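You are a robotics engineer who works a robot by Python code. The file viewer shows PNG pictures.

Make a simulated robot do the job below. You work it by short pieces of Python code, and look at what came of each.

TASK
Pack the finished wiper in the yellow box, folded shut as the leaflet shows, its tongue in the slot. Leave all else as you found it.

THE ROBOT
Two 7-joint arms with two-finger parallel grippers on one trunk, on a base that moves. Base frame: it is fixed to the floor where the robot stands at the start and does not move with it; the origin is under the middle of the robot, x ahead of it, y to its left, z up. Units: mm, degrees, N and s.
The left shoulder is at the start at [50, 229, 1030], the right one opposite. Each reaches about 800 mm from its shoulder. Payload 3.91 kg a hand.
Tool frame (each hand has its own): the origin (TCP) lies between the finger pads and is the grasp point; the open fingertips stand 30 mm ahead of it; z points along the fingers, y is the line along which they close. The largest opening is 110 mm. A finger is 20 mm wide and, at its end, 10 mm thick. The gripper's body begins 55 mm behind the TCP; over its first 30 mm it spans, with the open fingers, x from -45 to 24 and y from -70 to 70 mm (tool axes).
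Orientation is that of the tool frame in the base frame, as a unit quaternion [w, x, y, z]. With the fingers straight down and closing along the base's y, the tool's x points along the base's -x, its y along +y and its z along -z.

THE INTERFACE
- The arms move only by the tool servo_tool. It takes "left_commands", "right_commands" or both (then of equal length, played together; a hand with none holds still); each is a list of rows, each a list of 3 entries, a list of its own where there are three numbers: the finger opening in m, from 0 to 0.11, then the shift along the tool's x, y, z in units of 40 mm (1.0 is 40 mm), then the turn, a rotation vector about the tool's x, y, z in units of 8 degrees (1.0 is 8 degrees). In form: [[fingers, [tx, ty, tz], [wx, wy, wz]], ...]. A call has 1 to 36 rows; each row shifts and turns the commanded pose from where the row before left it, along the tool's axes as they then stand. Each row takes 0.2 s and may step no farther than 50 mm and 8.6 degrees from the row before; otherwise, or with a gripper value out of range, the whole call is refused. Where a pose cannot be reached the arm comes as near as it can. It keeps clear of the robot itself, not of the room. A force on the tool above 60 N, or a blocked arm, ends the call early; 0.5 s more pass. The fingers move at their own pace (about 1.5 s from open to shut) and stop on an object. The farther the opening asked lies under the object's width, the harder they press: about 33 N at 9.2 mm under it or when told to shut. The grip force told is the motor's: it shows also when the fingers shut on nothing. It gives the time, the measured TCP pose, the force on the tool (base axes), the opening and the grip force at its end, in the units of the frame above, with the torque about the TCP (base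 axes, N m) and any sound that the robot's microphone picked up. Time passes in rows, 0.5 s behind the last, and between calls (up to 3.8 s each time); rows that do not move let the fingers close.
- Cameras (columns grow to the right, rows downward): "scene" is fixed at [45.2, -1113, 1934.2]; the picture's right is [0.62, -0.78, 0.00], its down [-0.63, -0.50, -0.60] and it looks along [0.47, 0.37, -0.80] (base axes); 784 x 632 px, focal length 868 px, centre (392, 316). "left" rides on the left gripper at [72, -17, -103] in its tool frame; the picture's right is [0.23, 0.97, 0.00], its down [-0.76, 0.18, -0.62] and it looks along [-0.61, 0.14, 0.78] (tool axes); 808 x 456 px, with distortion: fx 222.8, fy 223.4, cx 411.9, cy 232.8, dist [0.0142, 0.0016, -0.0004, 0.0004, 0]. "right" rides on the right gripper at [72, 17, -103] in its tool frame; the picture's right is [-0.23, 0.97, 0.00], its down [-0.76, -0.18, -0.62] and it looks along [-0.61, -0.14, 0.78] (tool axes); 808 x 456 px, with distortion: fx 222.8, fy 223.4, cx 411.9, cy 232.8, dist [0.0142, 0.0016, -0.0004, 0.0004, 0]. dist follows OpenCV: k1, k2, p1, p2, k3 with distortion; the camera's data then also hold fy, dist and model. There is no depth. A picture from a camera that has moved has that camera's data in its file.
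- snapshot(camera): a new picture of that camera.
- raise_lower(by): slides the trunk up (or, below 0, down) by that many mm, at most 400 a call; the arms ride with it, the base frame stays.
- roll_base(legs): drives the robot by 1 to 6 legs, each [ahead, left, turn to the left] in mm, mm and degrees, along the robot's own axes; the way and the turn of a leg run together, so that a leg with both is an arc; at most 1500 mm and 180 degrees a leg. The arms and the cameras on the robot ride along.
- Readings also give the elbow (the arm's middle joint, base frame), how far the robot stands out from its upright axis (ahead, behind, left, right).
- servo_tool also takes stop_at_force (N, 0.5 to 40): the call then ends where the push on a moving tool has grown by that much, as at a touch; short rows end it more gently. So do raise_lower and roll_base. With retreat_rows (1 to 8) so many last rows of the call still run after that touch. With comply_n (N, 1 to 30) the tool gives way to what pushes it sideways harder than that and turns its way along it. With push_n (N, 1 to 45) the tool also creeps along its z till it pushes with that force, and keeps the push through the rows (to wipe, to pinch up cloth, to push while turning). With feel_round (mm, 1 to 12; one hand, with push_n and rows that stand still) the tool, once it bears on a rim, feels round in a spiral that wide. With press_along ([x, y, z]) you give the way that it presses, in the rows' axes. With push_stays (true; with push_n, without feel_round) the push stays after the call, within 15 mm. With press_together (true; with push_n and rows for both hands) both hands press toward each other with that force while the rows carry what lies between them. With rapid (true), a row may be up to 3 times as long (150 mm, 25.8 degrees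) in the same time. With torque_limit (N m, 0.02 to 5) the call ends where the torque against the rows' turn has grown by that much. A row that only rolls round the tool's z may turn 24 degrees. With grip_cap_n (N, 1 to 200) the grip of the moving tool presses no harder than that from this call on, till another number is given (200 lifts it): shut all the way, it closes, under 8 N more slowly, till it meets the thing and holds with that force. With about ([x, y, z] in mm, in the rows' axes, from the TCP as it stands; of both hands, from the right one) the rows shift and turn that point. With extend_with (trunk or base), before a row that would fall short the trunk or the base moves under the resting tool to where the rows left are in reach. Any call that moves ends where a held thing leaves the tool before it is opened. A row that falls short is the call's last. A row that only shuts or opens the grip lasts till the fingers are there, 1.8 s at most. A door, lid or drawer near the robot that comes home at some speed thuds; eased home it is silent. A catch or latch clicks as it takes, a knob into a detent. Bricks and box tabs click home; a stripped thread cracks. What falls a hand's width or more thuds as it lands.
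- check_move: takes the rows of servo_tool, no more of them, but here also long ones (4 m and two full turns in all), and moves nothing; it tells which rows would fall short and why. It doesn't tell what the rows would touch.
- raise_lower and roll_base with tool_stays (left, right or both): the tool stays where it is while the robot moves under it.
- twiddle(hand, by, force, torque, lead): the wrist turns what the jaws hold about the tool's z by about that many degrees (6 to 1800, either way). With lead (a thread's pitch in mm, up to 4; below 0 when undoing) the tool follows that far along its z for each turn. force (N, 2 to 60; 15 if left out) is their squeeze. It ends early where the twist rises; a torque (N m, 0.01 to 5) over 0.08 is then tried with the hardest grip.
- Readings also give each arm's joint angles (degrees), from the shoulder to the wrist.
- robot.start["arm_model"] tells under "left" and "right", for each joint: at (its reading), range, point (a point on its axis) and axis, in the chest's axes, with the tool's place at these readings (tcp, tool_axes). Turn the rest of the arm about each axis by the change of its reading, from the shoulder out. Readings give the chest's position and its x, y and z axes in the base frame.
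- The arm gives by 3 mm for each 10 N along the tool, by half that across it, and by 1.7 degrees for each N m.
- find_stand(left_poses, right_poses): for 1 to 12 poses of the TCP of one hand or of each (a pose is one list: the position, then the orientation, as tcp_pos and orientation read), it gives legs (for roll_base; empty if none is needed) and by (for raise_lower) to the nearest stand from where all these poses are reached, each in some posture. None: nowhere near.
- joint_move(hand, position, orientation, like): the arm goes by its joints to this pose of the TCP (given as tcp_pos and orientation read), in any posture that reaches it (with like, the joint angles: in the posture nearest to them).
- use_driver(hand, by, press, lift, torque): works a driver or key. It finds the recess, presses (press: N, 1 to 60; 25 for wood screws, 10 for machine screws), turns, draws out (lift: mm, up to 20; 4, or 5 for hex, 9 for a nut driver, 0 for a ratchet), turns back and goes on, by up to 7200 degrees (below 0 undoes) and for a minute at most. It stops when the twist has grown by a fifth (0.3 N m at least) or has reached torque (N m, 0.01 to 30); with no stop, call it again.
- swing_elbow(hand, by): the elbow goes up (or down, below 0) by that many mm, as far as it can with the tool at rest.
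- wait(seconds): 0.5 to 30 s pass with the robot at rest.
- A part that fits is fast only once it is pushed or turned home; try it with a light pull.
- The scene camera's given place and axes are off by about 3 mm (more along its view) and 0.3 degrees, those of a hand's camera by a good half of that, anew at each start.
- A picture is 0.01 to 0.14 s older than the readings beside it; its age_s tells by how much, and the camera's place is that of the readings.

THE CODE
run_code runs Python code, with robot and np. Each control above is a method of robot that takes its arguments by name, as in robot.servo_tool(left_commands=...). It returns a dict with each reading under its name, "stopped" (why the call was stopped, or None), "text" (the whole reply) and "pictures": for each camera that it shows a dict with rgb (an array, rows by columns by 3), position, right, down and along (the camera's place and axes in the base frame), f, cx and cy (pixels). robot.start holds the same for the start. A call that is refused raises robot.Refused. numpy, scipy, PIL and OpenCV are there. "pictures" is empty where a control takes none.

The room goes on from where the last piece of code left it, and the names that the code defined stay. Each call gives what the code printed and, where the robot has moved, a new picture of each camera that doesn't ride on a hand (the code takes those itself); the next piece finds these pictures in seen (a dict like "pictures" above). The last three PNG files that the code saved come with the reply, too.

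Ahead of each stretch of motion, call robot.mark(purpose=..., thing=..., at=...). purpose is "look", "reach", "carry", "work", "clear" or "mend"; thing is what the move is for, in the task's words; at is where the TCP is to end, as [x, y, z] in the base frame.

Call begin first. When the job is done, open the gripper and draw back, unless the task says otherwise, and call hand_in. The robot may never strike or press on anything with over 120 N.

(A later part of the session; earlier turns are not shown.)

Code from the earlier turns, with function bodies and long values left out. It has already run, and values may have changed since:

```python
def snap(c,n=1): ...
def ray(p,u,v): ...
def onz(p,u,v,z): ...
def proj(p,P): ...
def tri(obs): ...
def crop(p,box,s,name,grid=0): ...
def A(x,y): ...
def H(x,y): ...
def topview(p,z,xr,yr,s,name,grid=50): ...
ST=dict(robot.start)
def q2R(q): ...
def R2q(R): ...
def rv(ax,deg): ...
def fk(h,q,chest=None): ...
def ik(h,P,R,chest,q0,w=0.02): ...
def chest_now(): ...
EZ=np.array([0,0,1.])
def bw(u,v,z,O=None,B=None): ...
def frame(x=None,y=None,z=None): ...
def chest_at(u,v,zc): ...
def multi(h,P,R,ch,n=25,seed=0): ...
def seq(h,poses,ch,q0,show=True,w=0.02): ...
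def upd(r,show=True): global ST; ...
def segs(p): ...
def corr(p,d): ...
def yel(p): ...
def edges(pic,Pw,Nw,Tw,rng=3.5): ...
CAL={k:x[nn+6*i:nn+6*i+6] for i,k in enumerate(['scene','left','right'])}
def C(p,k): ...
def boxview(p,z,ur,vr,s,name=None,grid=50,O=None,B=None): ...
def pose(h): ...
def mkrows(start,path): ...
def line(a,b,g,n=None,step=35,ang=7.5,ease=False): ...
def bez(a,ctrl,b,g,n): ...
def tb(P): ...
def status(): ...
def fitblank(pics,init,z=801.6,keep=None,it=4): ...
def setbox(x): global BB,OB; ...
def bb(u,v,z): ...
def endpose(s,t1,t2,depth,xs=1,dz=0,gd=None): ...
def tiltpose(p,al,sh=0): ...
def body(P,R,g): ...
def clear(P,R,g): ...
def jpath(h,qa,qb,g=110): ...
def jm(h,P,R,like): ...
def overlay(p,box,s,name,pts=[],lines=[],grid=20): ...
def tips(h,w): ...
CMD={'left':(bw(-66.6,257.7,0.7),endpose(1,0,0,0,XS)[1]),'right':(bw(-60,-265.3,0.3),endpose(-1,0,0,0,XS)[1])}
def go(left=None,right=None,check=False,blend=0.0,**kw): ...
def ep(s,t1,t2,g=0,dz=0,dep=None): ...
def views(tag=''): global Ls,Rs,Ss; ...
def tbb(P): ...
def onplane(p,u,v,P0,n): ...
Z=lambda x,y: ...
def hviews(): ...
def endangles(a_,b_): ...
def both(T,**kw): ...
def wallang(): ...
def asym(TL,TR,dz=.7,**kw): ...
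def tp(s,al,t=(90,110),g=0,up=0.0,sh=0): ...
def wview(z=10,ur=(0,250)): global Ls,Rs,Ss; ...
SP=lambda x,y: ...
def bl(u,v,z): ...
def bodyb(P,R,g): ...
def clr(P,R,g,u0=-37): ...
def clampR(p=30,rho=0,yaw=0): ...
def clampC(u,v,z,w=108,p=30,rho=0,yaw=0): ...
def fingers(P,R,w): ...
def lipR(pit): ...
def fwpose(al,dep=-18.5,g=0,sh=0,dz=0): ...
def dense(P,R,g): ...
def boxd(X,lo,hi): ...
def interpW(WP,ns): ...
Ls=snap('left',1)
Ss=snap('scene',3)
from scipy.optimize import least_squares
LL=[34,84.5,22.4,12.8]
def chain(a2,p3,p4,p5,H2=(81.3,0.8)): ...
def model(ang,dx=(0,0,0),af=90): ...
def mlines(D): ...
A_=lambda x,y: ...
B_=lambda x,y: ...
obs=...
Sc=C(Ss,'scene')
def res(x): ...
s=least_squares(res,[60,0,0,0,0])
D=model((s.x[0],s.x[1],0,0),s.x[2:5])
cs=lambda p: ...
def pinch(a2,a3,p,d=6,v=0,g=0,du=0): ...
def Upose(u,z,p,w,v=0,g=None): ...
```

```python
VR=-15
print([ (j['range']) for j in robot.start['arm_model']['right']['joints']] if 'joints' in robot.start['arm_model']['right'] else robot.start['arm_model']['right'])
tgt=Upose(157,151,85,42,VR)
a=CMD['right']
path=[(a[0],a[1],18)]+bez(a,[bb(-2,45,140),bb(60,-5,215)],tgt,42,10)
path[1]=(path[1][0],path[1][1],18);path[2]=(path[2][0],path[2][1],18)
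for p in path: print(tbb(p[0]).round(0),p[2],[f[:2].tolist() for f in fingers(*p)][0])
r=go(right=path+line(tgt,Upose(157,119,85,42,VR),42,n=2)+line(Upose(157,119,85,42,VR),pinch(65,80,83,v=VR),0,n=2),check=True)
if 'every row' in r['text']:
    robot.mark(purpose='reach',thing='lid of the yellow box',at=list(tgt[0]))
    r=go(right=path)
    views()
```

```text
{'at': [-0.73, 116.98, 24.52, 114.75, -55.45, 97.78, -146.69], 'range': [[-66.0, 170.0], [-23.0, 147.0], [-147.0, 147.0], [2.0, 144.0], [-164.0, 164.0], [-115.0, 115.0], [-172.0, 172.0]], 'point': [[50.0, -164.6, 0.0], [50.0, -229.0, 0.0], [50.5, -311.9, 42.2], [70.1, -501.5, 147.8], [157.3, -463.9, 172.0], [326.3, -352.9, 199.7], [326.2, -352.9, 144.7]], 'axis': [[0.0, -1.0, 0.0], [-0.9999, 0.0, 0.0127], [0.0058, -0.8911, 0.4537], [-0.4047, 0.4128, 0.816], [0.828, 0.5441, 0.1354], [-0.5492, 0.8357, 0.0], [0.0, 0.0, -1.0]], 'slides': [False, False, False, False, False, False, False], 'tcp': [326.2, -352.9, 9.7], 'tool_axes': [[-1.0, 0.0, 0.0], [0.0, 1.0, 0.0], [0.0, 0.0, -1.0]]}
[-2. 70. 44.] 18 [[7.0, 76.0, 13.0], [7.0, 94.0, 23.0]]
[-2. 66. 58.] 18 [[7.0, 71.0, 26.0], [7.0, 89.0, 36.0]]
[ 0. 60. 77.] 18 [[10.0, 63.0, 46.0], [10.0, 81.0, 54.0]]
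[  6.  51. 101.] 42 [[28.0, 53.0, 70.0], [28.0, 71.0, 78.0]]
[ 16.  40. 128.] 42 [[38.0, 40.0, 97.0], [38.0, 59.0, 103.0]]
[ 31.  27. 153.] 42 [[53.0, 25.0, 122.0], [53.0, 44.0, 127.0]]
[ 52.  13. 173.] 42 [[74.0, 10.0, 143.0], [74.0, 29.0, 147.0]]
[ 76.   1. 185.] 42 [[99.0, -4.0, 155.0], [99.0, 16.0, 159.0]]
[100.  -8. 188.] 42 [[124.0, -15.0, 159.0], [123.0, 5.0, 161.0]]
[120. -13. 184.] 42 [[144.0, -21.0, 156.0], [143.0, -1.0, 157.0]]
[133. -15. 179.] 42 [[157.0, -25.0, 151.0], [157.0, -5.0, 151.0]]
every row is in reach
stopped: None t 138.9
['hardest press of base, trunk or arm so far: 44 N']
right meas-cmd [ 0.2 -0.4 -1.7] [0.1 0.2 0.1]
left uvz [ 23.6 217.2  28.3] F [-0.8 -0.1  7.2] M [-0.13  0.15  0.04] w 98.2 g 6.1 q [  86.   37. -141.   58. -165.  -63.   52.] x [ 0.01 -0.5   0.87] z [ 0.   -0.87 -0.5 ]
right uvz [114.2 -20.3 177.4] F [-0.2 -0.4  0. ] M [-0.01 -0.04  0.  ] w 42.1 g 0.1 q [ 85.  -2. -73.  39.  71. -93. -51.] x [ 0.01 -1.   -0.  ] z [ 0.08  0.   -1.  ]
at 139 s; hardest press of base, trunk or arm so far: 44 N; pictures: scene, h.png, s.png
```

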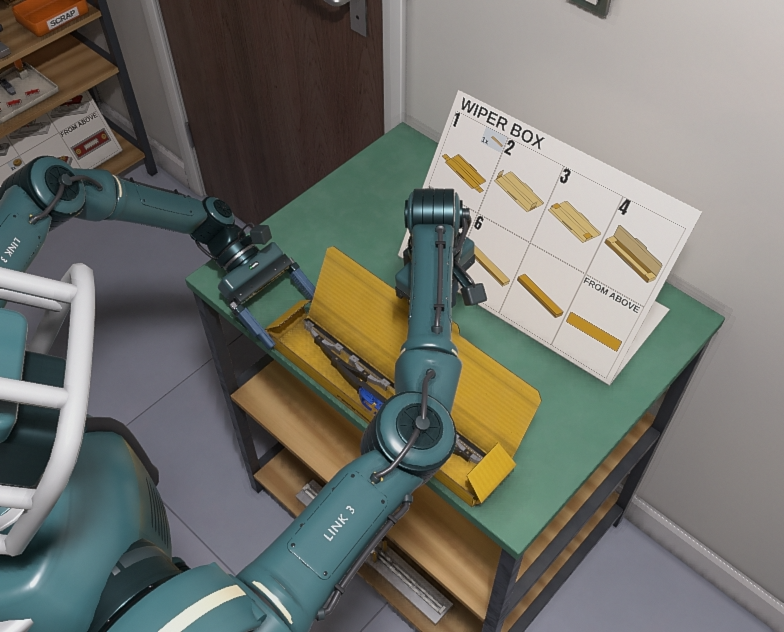

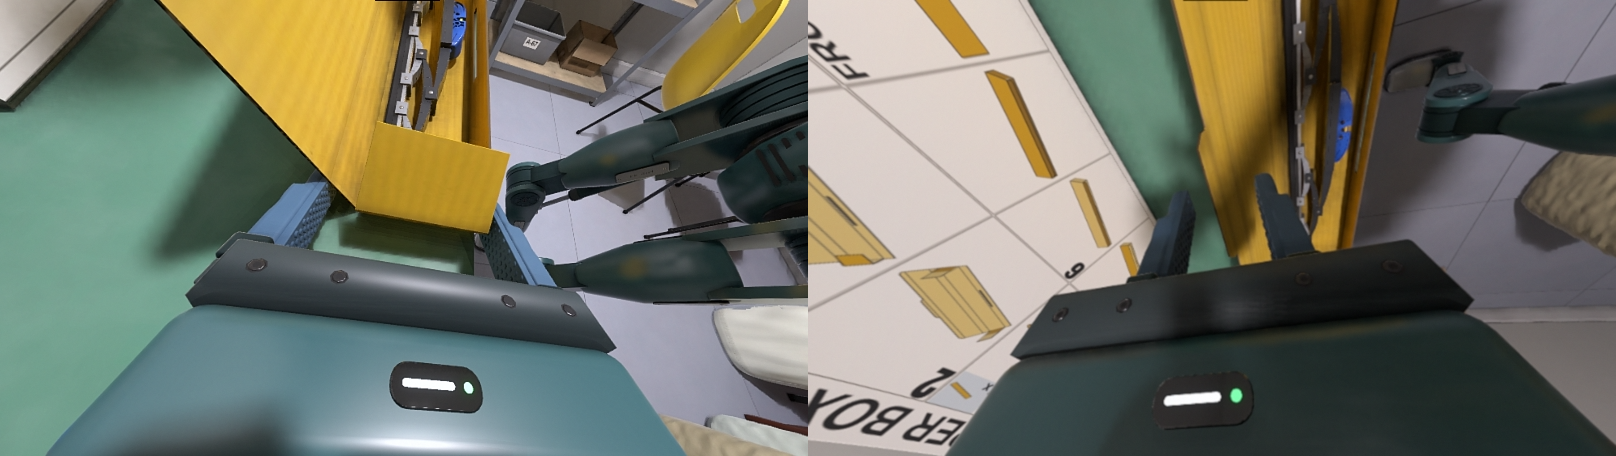

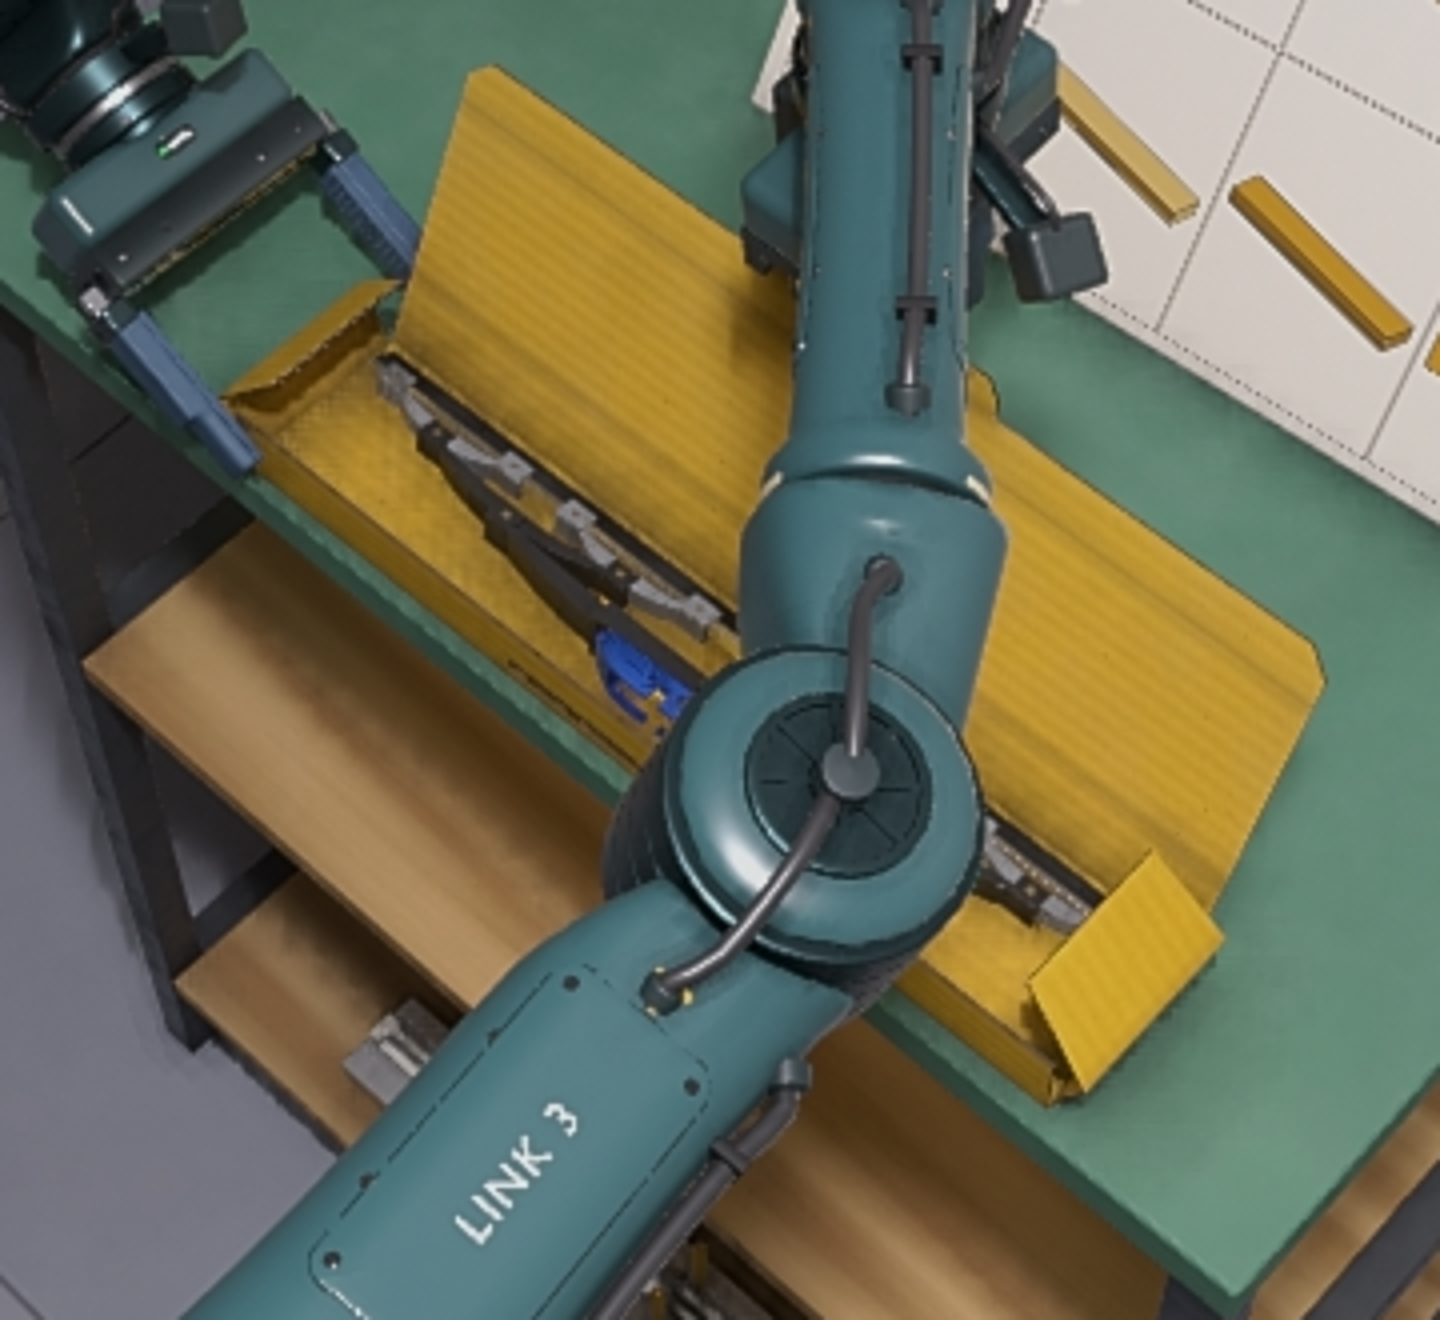

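```python
Ls=snap('left',3);Rs=snap('right',3)
Rc=dict(Rs);Rc['cx']=Rs['cx']+4;Lc=dict(Ls);Lc['cx']=Ls['cx']-1
overlay(Rc,(330,0,630,280),4,'a.png',lines=mlines(D),grid=0);crop(Rs,(330,0,630,280),4,'b.png');crop(Ls,(300,0,560,280),4,'c.png')
print(CAL)
```

```text
{'scene': array([-0.58,  0.65, -6.2 ,  0.07, -0.2 ,  0.19]), 'left': array([ 2.89,  0.62, -0.7 , -0.19, -0.  ,  0.01]), 'right': array([-1.54,  0.11,  3.08,  0.04,  0.07, -0.07])}
at 139 s; hardest press of base, trunk or arm so far: 44 N; pictures: a.png, b.png, c.png
```

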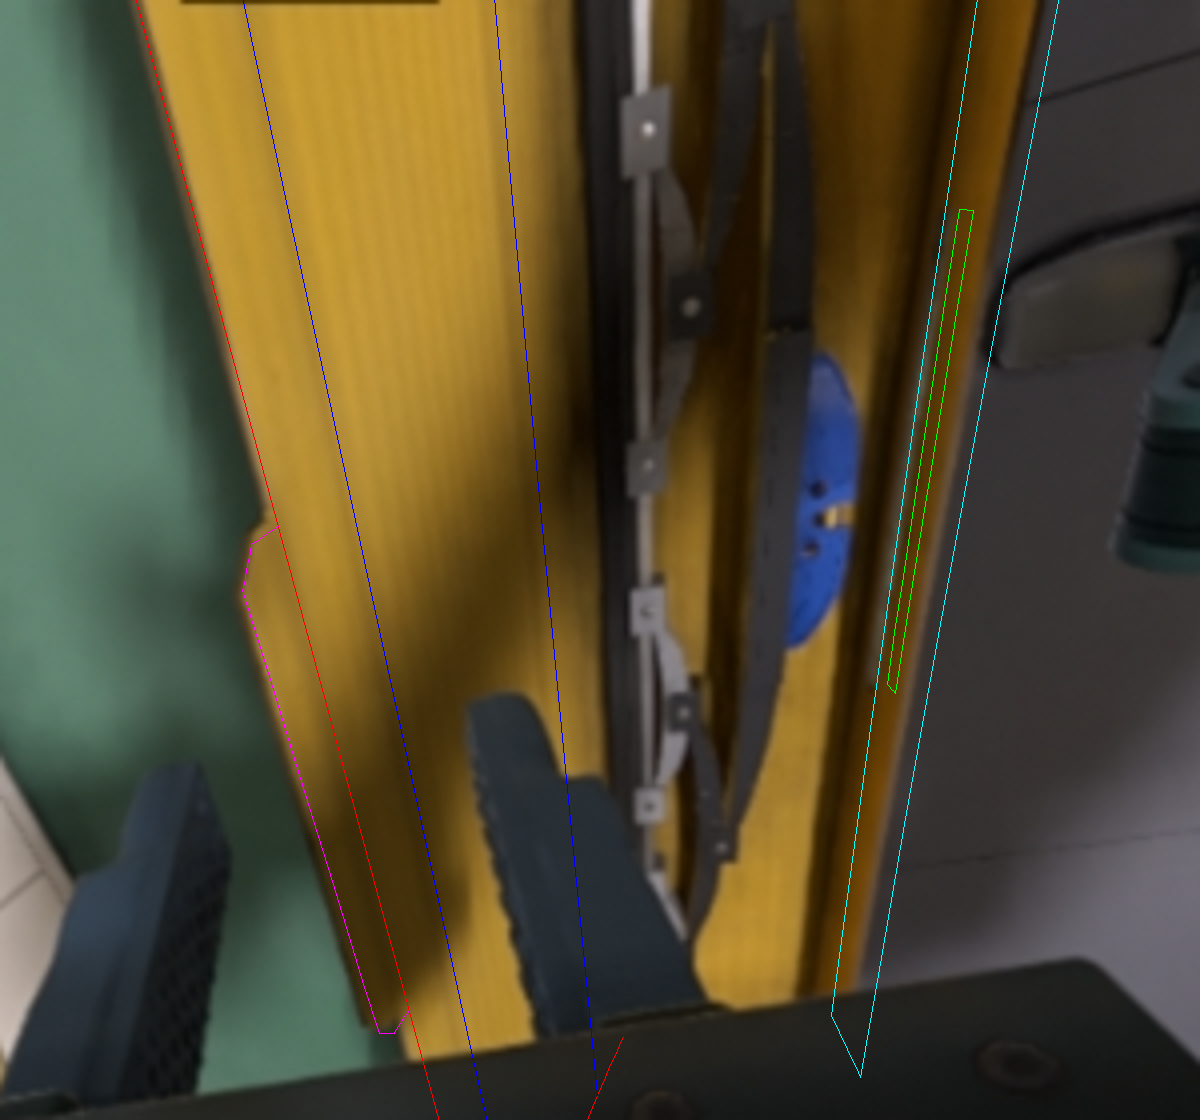

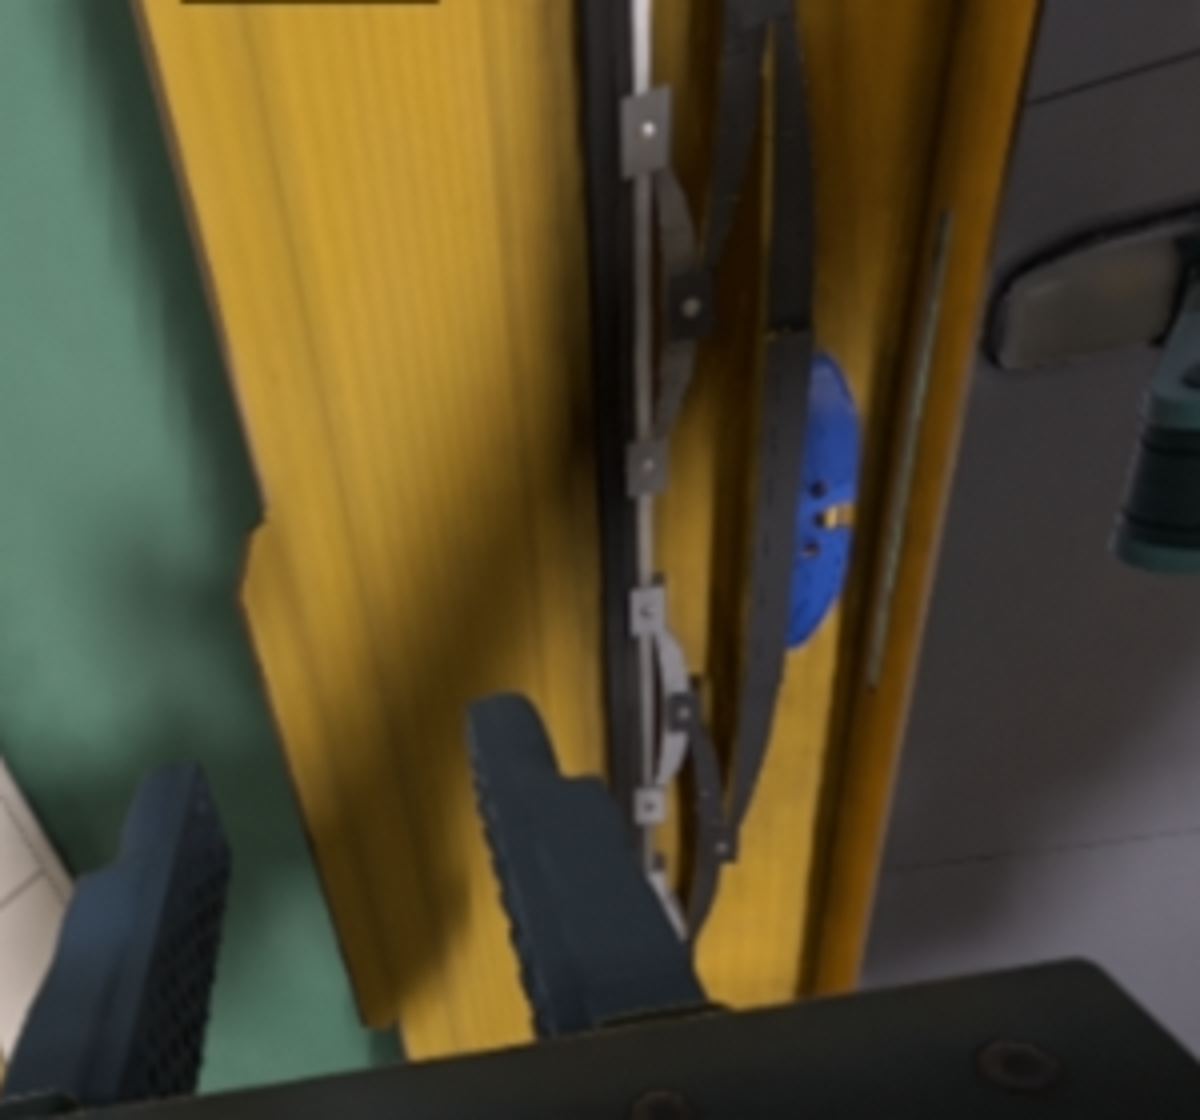

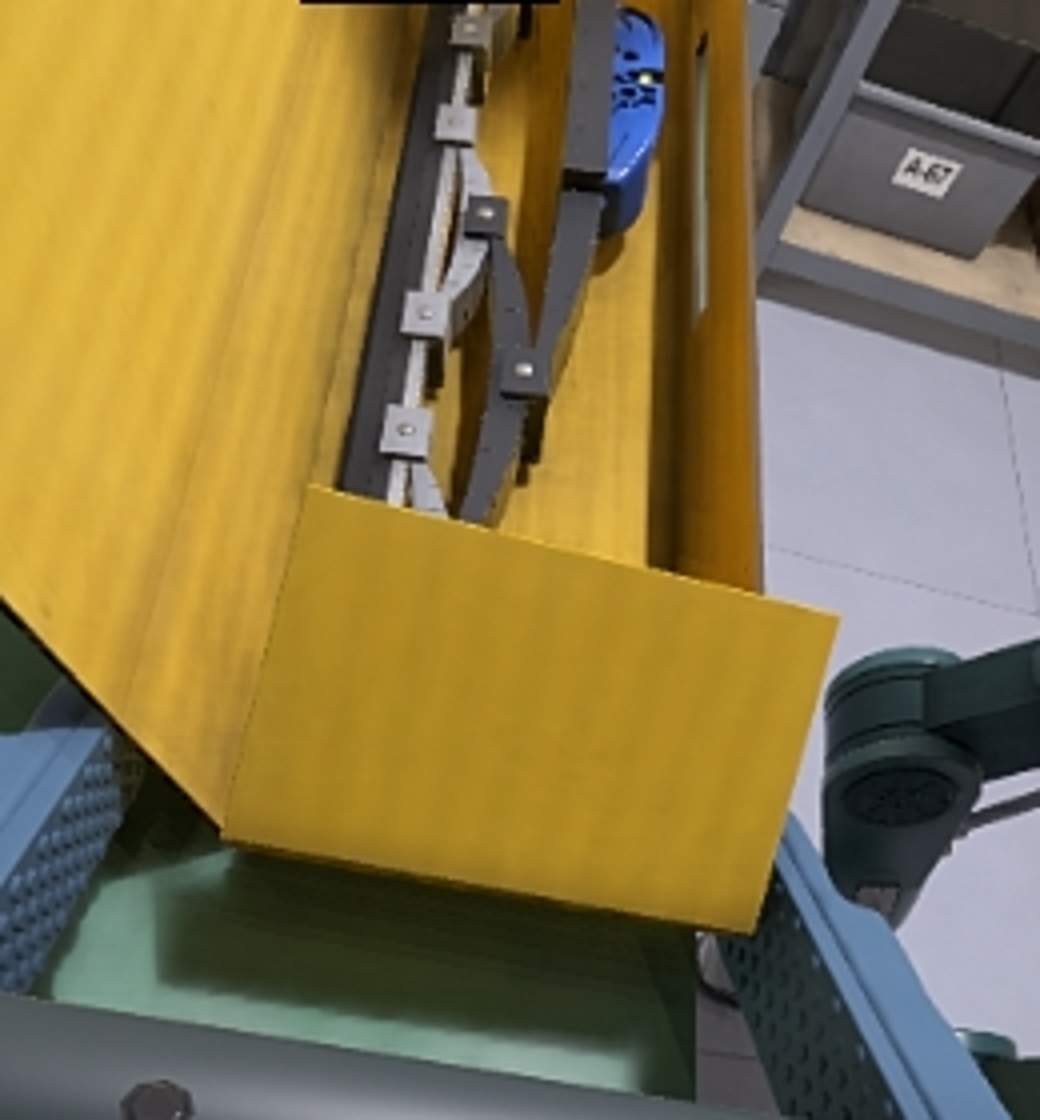

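```python
a=Upose(157,121,85,42,VR);b=pinch(65,80,83,v=VR)
pp=line(CMD['right'],a,42,n=2,ease=True)+line(a,b,42,n=3,ease=True)
gs=[42,42,32,22,14]
path=[(p[0],p[1],g) for p,g in zip(pp,gs)]+[(b[0],b[1],14),(b[0],b[1],0)]
robot.mark(purpose='reach',thing='lip of the box lid',at=list(b[0]))
r=go(right=path)
views()
Rc=dict(Rs);Rc['cx']=Rs['cx']+4
D=model((65,15,17,0));overlay(Rc,(330,0,630,280),4,'a.png',lines=mlines(D),grid=0)
```

```text
stopped: stopped in row 7 (left hand): the held thing left the tool; the commanded pose is now the measured one t 140.7
['hardest press of base, trunk or arm so far: 44 N']
right meas-cmd [0. 0. 0.] [0. 0. 0.]
left uvz [ 23.6 217.   24.6] F [-0.6 -0.5 -0.2] M [-0.   -0.07  0.11] w 96.8 g 2.7 q [  86.   36. -141.   58. -164.  -62.   52.] x [ 0.01 -0.51  0.86] z [ 0.   -0.86 -0.51]
right uvz [ 87.9 -20.  153.5] F [-0.7  0.9  1.8] M [ 0.11  0.16 -0.33] w 1.7 g 32.8 q [ 81.   5. -76.  57.  69. -91. -40.] x [ 0. -1. -0.] z [ 0.13  0.   -0.99]
at 141 s; hardest press of base, trunk or arm so far: 44 N; pictures: scene, h.png, s.png, a.png
```

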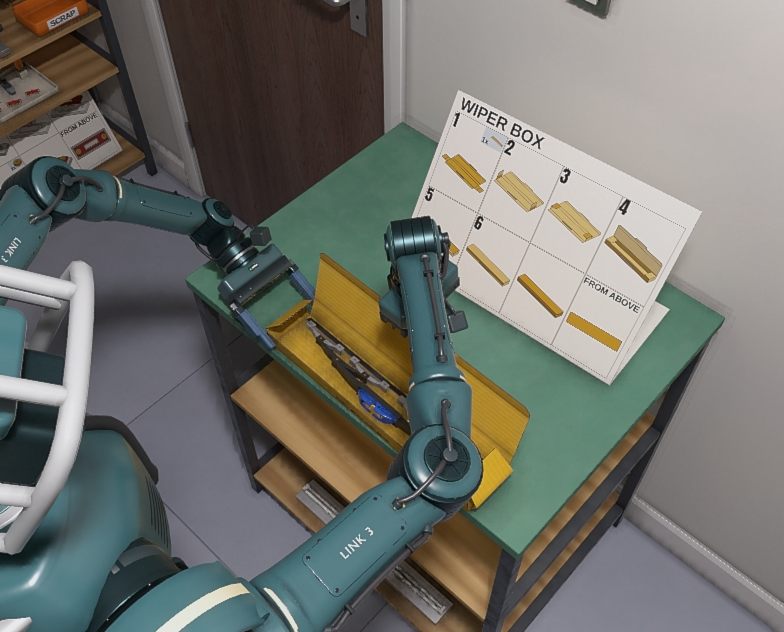

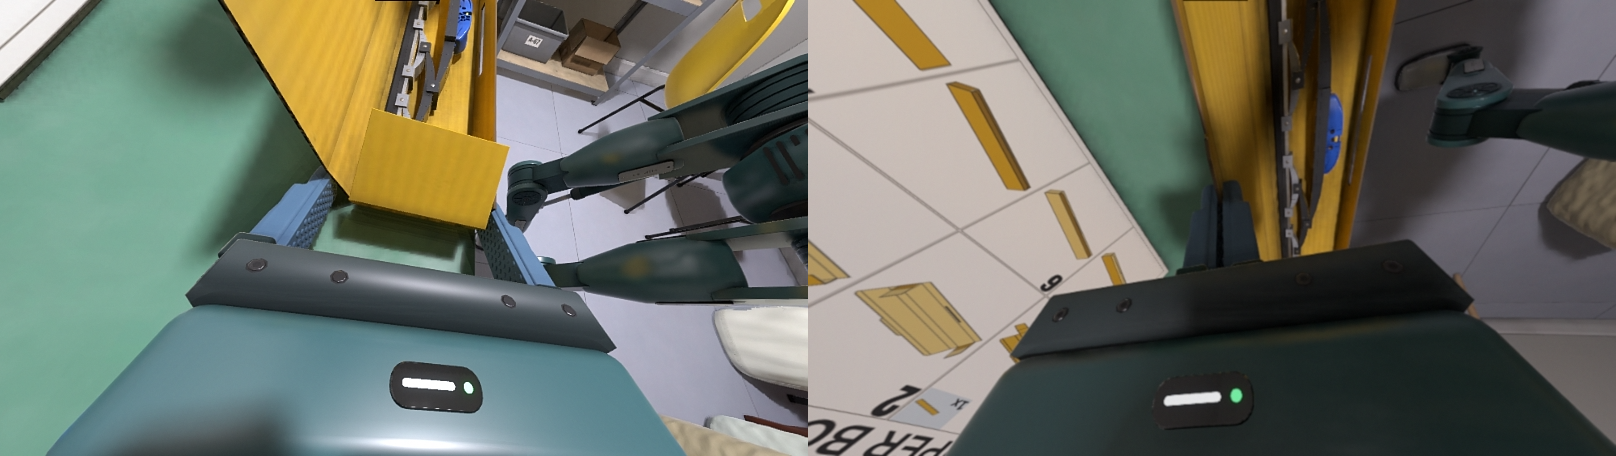

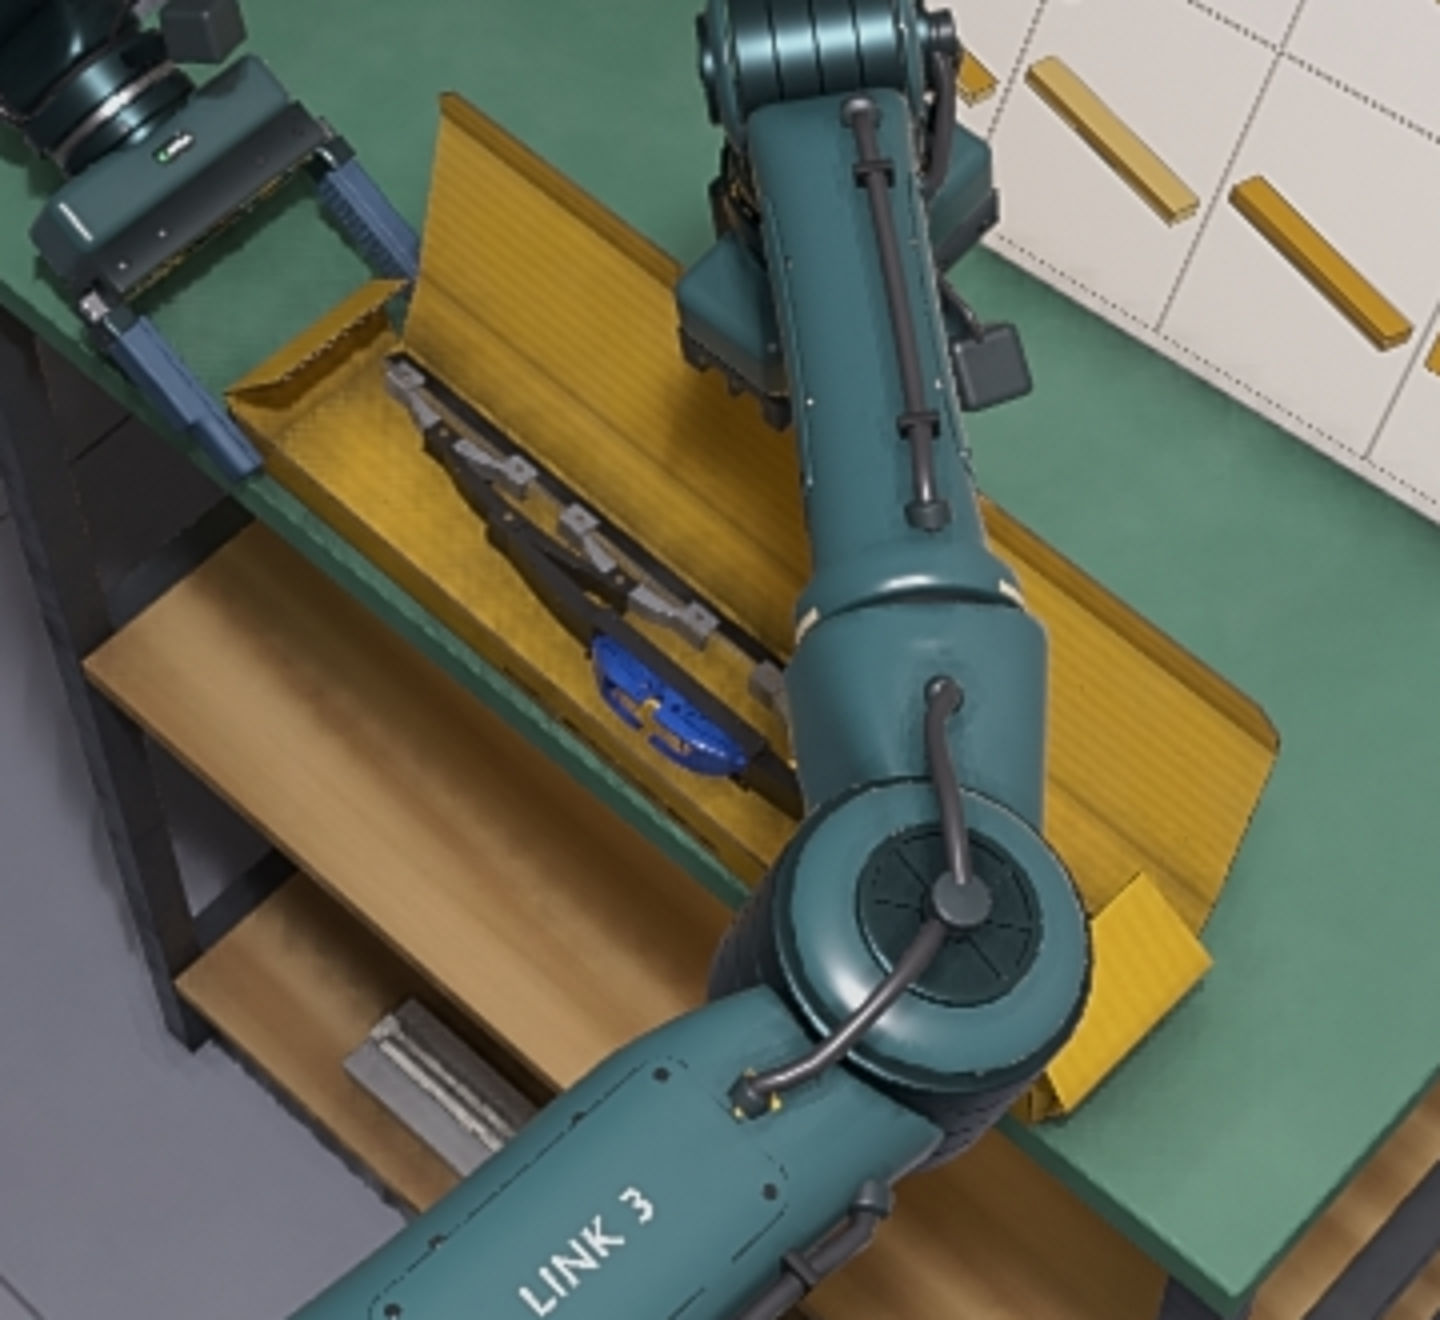

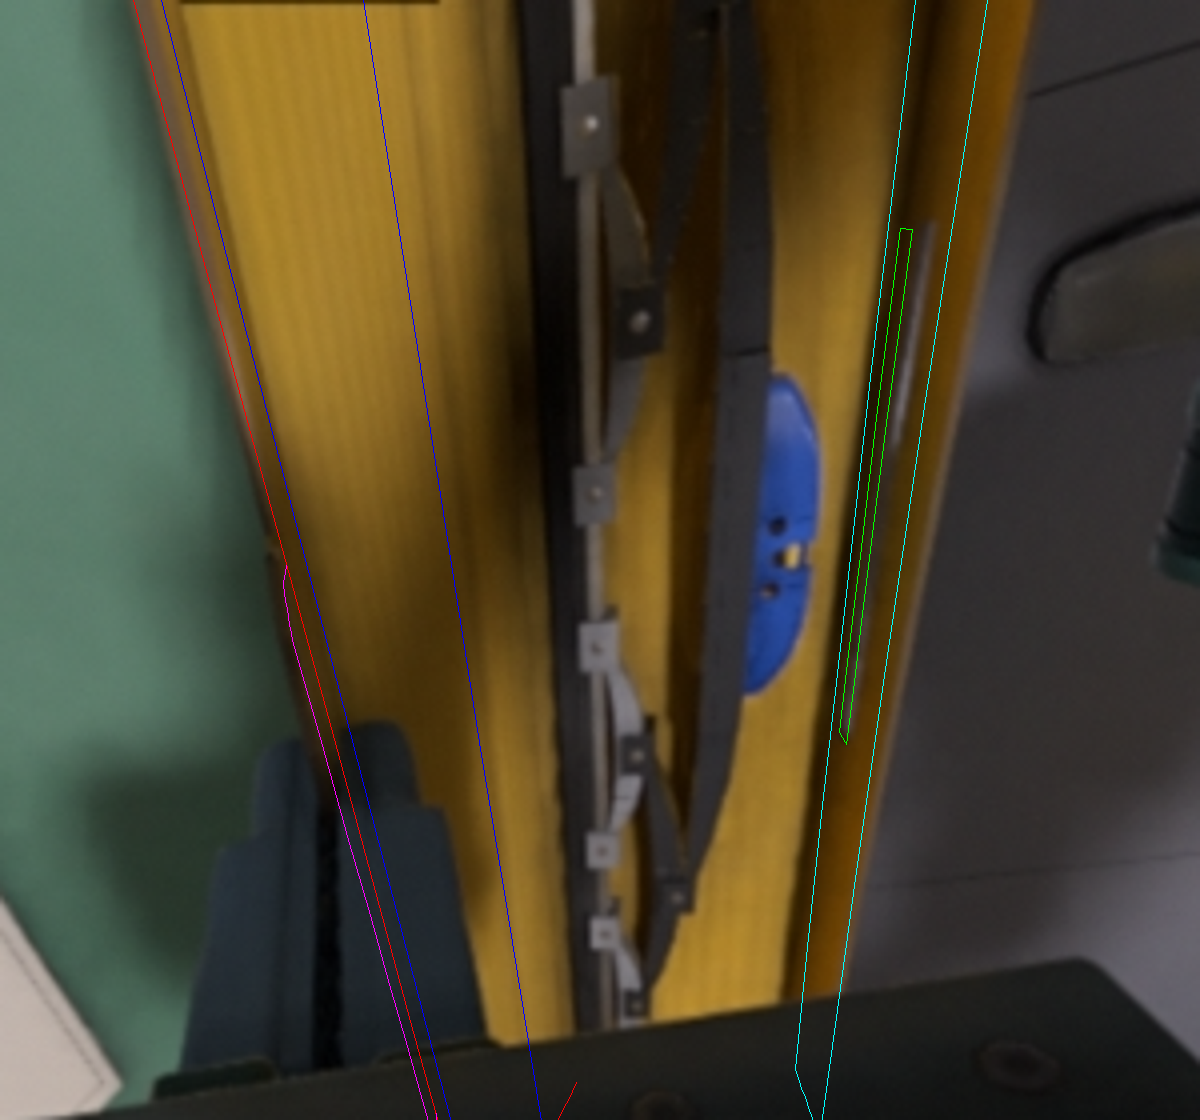

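```python
CMD['left']=pose('left')
print(tbb(pose('left')[0]).round(1),fingers(*pose('left'),96.8)); print(tbb(pose('right')[0]).round(1),fingers(*pose('right'),1.7))
crop(Ss,(250,240,380,370),8,'a.png');crop(Ss,(430,385,560,525),8,'b.png');crop(Ls,(200,0,560,280),4,'c.png')
```

```text
[ 45.3 222.7  24.6] [array([[ 94., 192.,  18.],
       [ 94., 202.,   0.],
       [104., 202.,   0.]]), array([[ -3., 192.,  18.],
       [ -3., 202.,   1.],
       [-13., 202.,   1.]])]
[107.3 -14.9 153.5] [array([[112., -25., 124.],
       [112.,  -5., 124.],
       [122.,  -5., 125.]]), array([[110., -25., 124.],
       [110.,  -5., 124.],
       [100.,  -5., 122.]])]
at 141 s; hardest press of base, trunk or arm so far: 44 N; pictures: a.png, b.png, c.png
```

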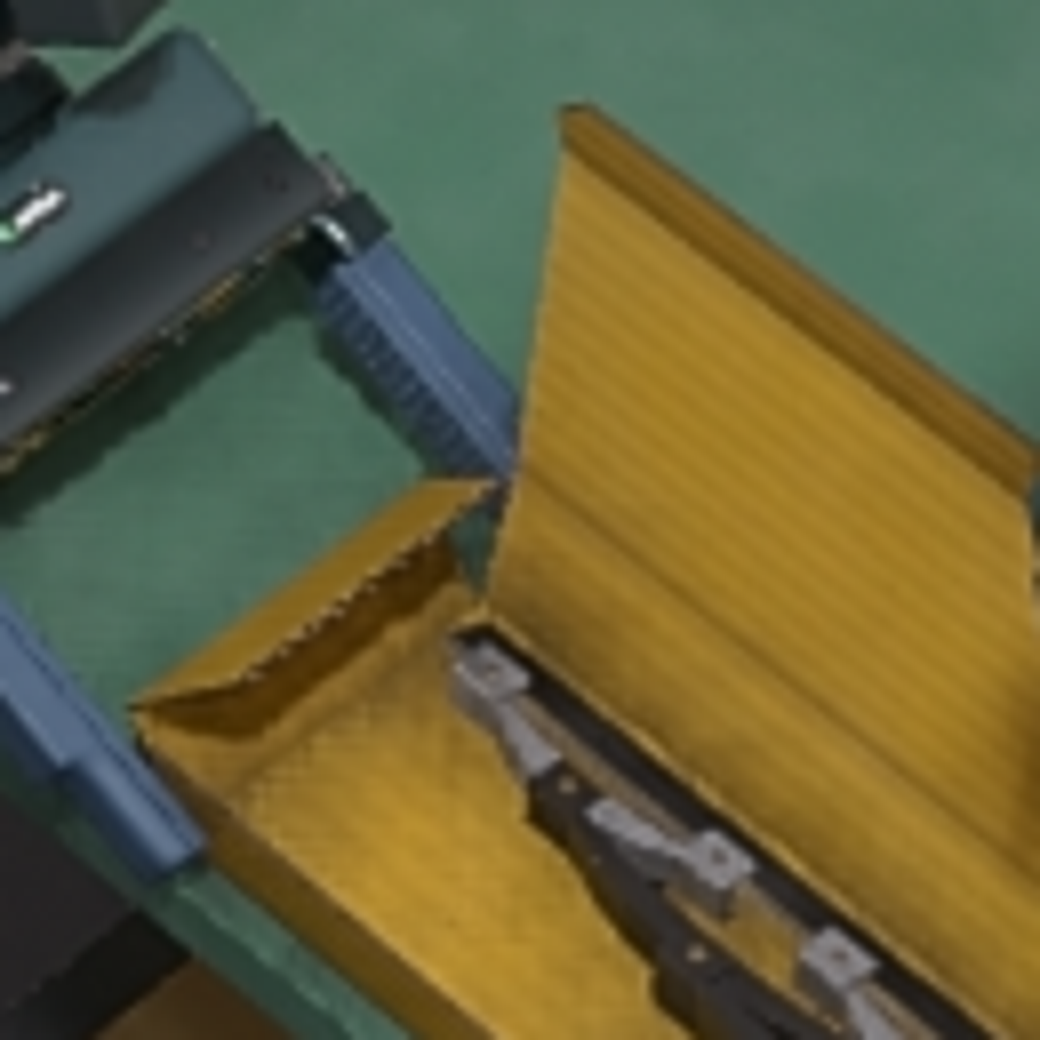

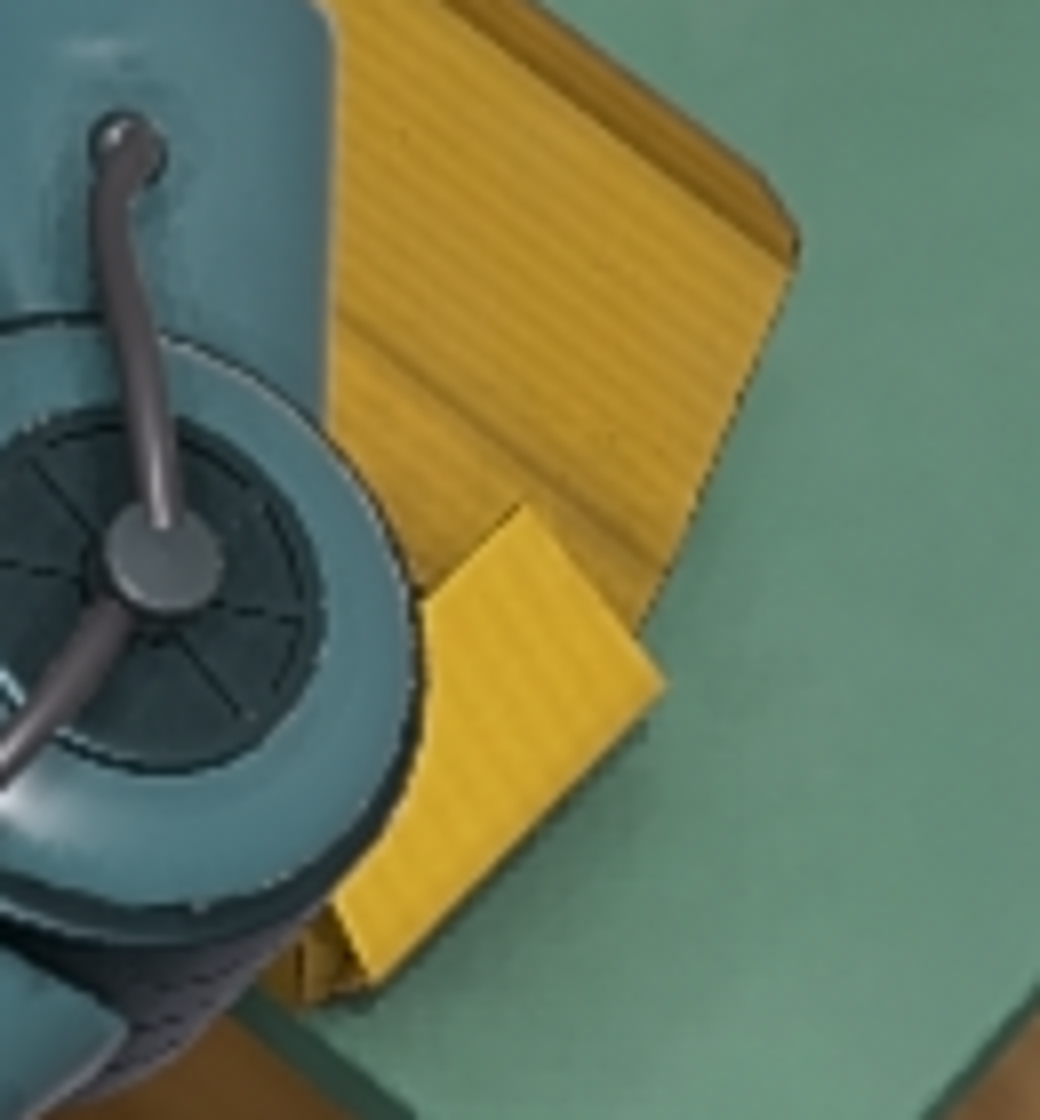

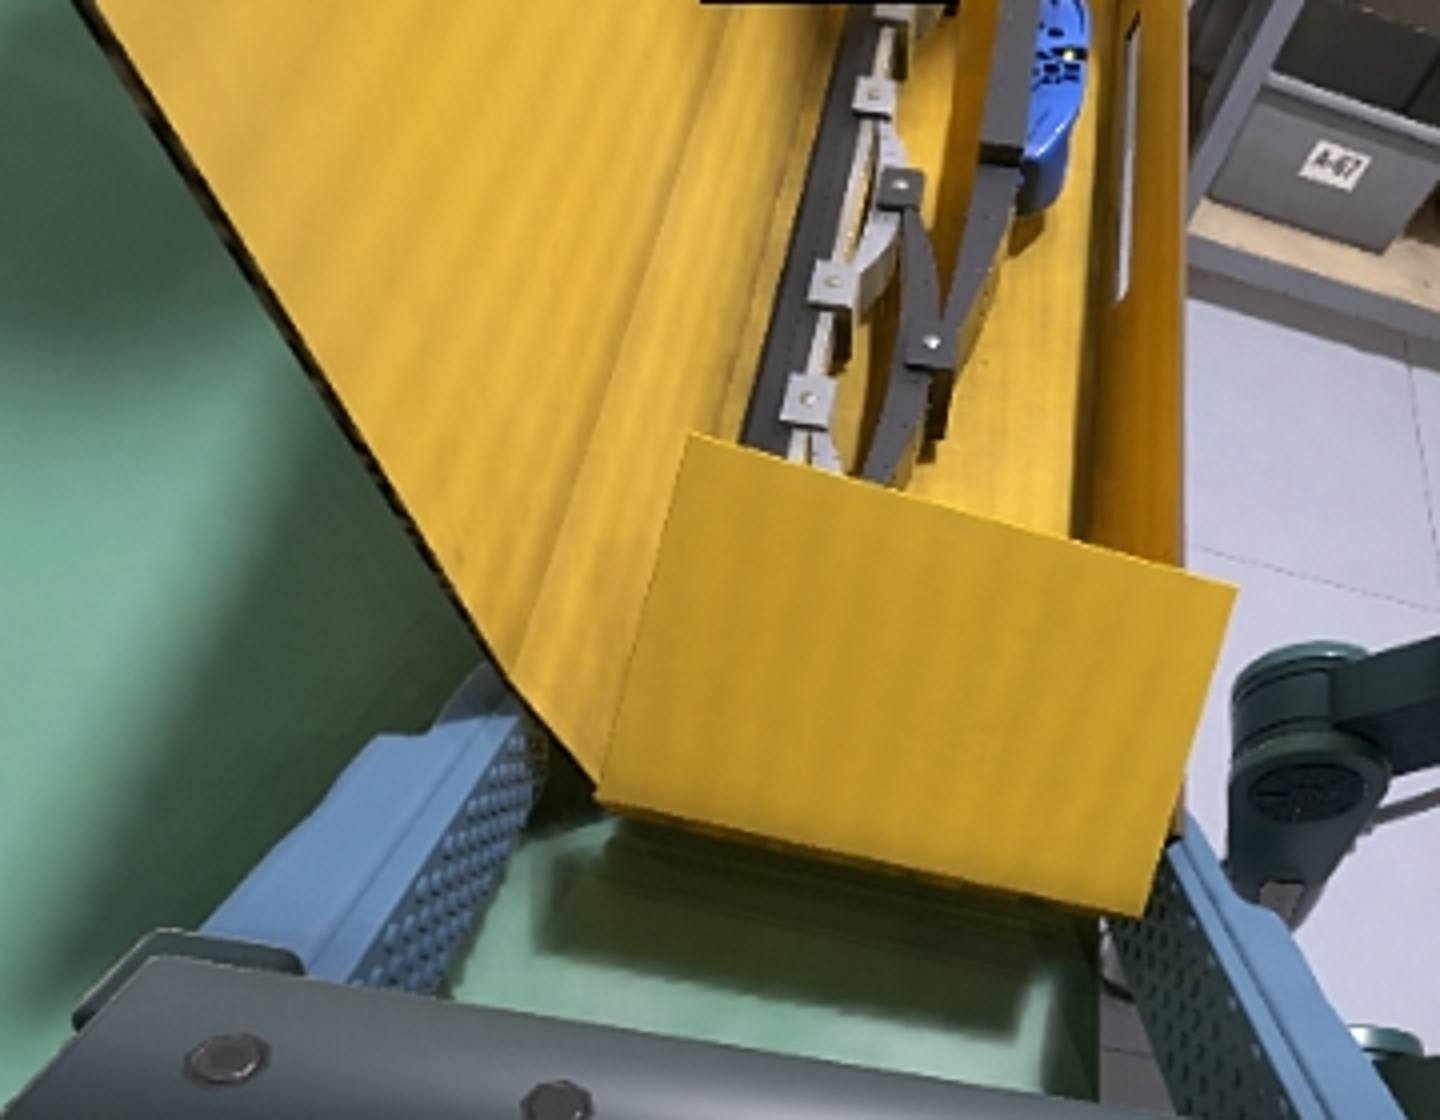

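```python
def model2(s):
    c=chain(s['a2'],s['p3'],s['p4'],s['p5']);M=rv(EZ,s['yaw'])@rv([1,0,0],s.get('roll',0));Mt=rv([0,1,0],-s.get('tilt',0));h1=np.array([-1.6,0,0.8])
    f=lambda p,v:OB+BB@(M@(Mt@(np.array([p[0],v,p[1]])-h1)+h1-np.array([40,0,0]))+np.array([40+s['du'],s['dv'],s.get('dz',0)]))
    af=s['af'];ch=c[2]+(c[3]-c[2])*(12.4/22.4)
    H1=np.array([-1.6,0.8]);T=H1+33.3*np.array([-np.cos(np.radians(af)),np.sin(np.radians(af))])
    D={}
    for sg,n in((1,'L'),(-1,'R')):
        D['H2'+n]=f(c[0],sg*207.6);D['H3'+n]=f(c[1],sg*207.6);D['H4'+n]=f(c[2],sg*207.6);D['ch'+n]=f(ch,sg*207.6);D['H5'+n]=f(c[3],sg*197.6)
        D['tb'+n]=f(c[3],sg*55);D['tc'+n]=f(c[3]+(c[4]-c[3])*0.6,sg*55);D['tt'+n]=f(c[4],sg*50);D['H1'+n]=f(H1,sg*207.6);D['fw'+n]=f(T,sg*207.6)
        D['s0'+n]=f(H1+(T-H1)*7.2/33.3,sg*57);D['s1'+n]=f(H1+(T-H1)*14/33.3,sg*57)
    return D
def fitbox(S0,free,pts=[],lns=[],prior={},extra=None):
    def mk(x): 
        s=dict(S0);s.update(dict(zip(free,x)));return s
    def res(x):
        s=mk(x);D=model2(s);o=[]
        for p,k,uv,w in pts: o+=list(w*(proj(p,D[k])[0]-np.array(uv)))
        for p,(k1,k2),uv,w in lns:
            o_,d=ray(p,*uv);n=np.cross(D[k1]-o_,D[k2]-o_);n/=np.linalg.norm(n);o.append(w*p['f']*(n@d)/np.linalg.norm(d))
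        for k,(m,sd) in prior.items(): o.append((s[k]-m)/sd)
        if extra: o+=list(extra(D))
        return np.array(o)
    r=least_squares(res,[S0[k] for k in free]);s=mk(r.x)
    try: sd=np.sqrt(np.diag(np.linalg.inv(r.jac.T@r.jac)))
    except: sd=np.zeros(len(free))
    print({k:(round(float(s[k]),1),round(float(e),1)) for k,e in zip(free,sd)});print(r.fun.round(1));return s
def cams():
    global Sc,Lc,Rc
    Sc=C(Ss,'scene');Rc=dict(Rs);Rc['cx']=Rs['cx']+3;Lc=dict(Ls);Lc['cx']=Ls['cx']-1
cams()
cp=lambda x0,y0,s:(lambda x,y:(x0+x/s-.5,y0+y/s-.5))
A_=cp(250,240,8);B_=cp(430,385,8);C_=cp(200,0,4);R_=cp(330,0,4)
pts=[(Sc,'H4L',A_(566,150),1),(Sc,'chL',A_(558,108),1),(Sc,'H5L',A_(586,103),1),(Sc,'H3L',A_(521,466),.5),(Sc,'H2L',A_(487,612),.5),(Sc,'H5R',B_(765,175),1),(Sc,'chR',B_(801,236),1),(Sc,'H4R',B_(795,266),1),(Sc,'H3R',B_(668,568),.5),(Sc,'H1R',B_(303,1012),.5),(Lc,'H3L',C_(512,682),.5),(Lc,'fwL',C_(1178,838),.3)]
lns=[(Lc,('H3L','H4L'),C_(85,0),.3),(Lc,('H3L','H3R'),C_(715,10),.5),(Lc,('fwL','fwR'),C_(1185,5),.5),(Lc,('fwL','fwR'),C_(1183,560),.5),(Lc,('s1L','s1R'),C_(1134,150),.5),(Lc,('H2L','H3L'),C_(598,790),.3),(Rc,('fwL','fwR'),R_(1035,0),.5),(Rc,('fwL','fwR'),R_(835,990),.5),(Rc,('H5L','H5R'),R_(140,0),.3),(Rc,('H4L','H4R'),R_(175,0),.3)]
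S0=dict(du=0,dv=0,yaw=0,tilt=0,dz=0,roll=0,a2=65,p3=12,p4=18,p5=0,af=85)
S1=fitbox(S0,['du','dv','yaw','tilt','dz','roll','a2','p3','p4','af'],pts,lns,prior={'dz':(0,1),'roll':(0,.5)})
D=model2(S1)
for k in ['H1','H2','H3','H4','H5','fw']: print(k,tbb(D[k+'L']).round(1),tbb(D[k+'R']).round(1))
overlay(Sc,(250,230,570,540),4,'a.png',lines=mlines(D),grid=0);overlay(Lc,(200,0,560,280),4,'b.png',lines=mlines(D),grid=0)
```

```text
{'du': (-4.1, 1.9), 'dv': (-2.0, 0.8), 'yaw': (-1.2, 0.2), 'tilt': (0.2, 1.1), 'dz': (-0.0, 0.9), 'roll': (-0.1, 0.3), 'a2': (68.6, 4.4), 'p3': (6.6, 4.4), 'p4': (18.8, 3.9), 'af': (87.7, 4.3)}
[-0.3 -0.1 -0.3  0.2 -0.2  0.2 -0.3  0.4 -0.2 -0.7 -0.4 -0.4  0.4 -0.1  0.4  0.4 -0.   0.7  0.1  0.3 -0.6 -0.2 -0.  -0.3  0.2 -1.   0.1  0.4 -0.2  0.3  0.1
 -0.9  0.3  0.1 -0.  -0.3]
H1 [ -1.4 206.4   0.3] [ -10.  -208.7    1.3]
H2 [ 81.5 204.7   0.5] [  72.9 -210.4    1.5]
H3 [ 93.8 204.5  32.2] [  85.2 -210.6   33.2]
H4 [115.2 204.3 114. ] [ 106.6 -210.8  114.9]
H5 [113.4 194.4 136.3] [ 105.2 -200.8  137.3]
fw [ -2.8 206.5  33.6] [ -11.4 -208.6   34.6]
at 141 s; hardest press of base, trunk or arm so far: 44 N; pictures: a.png, b.png
```

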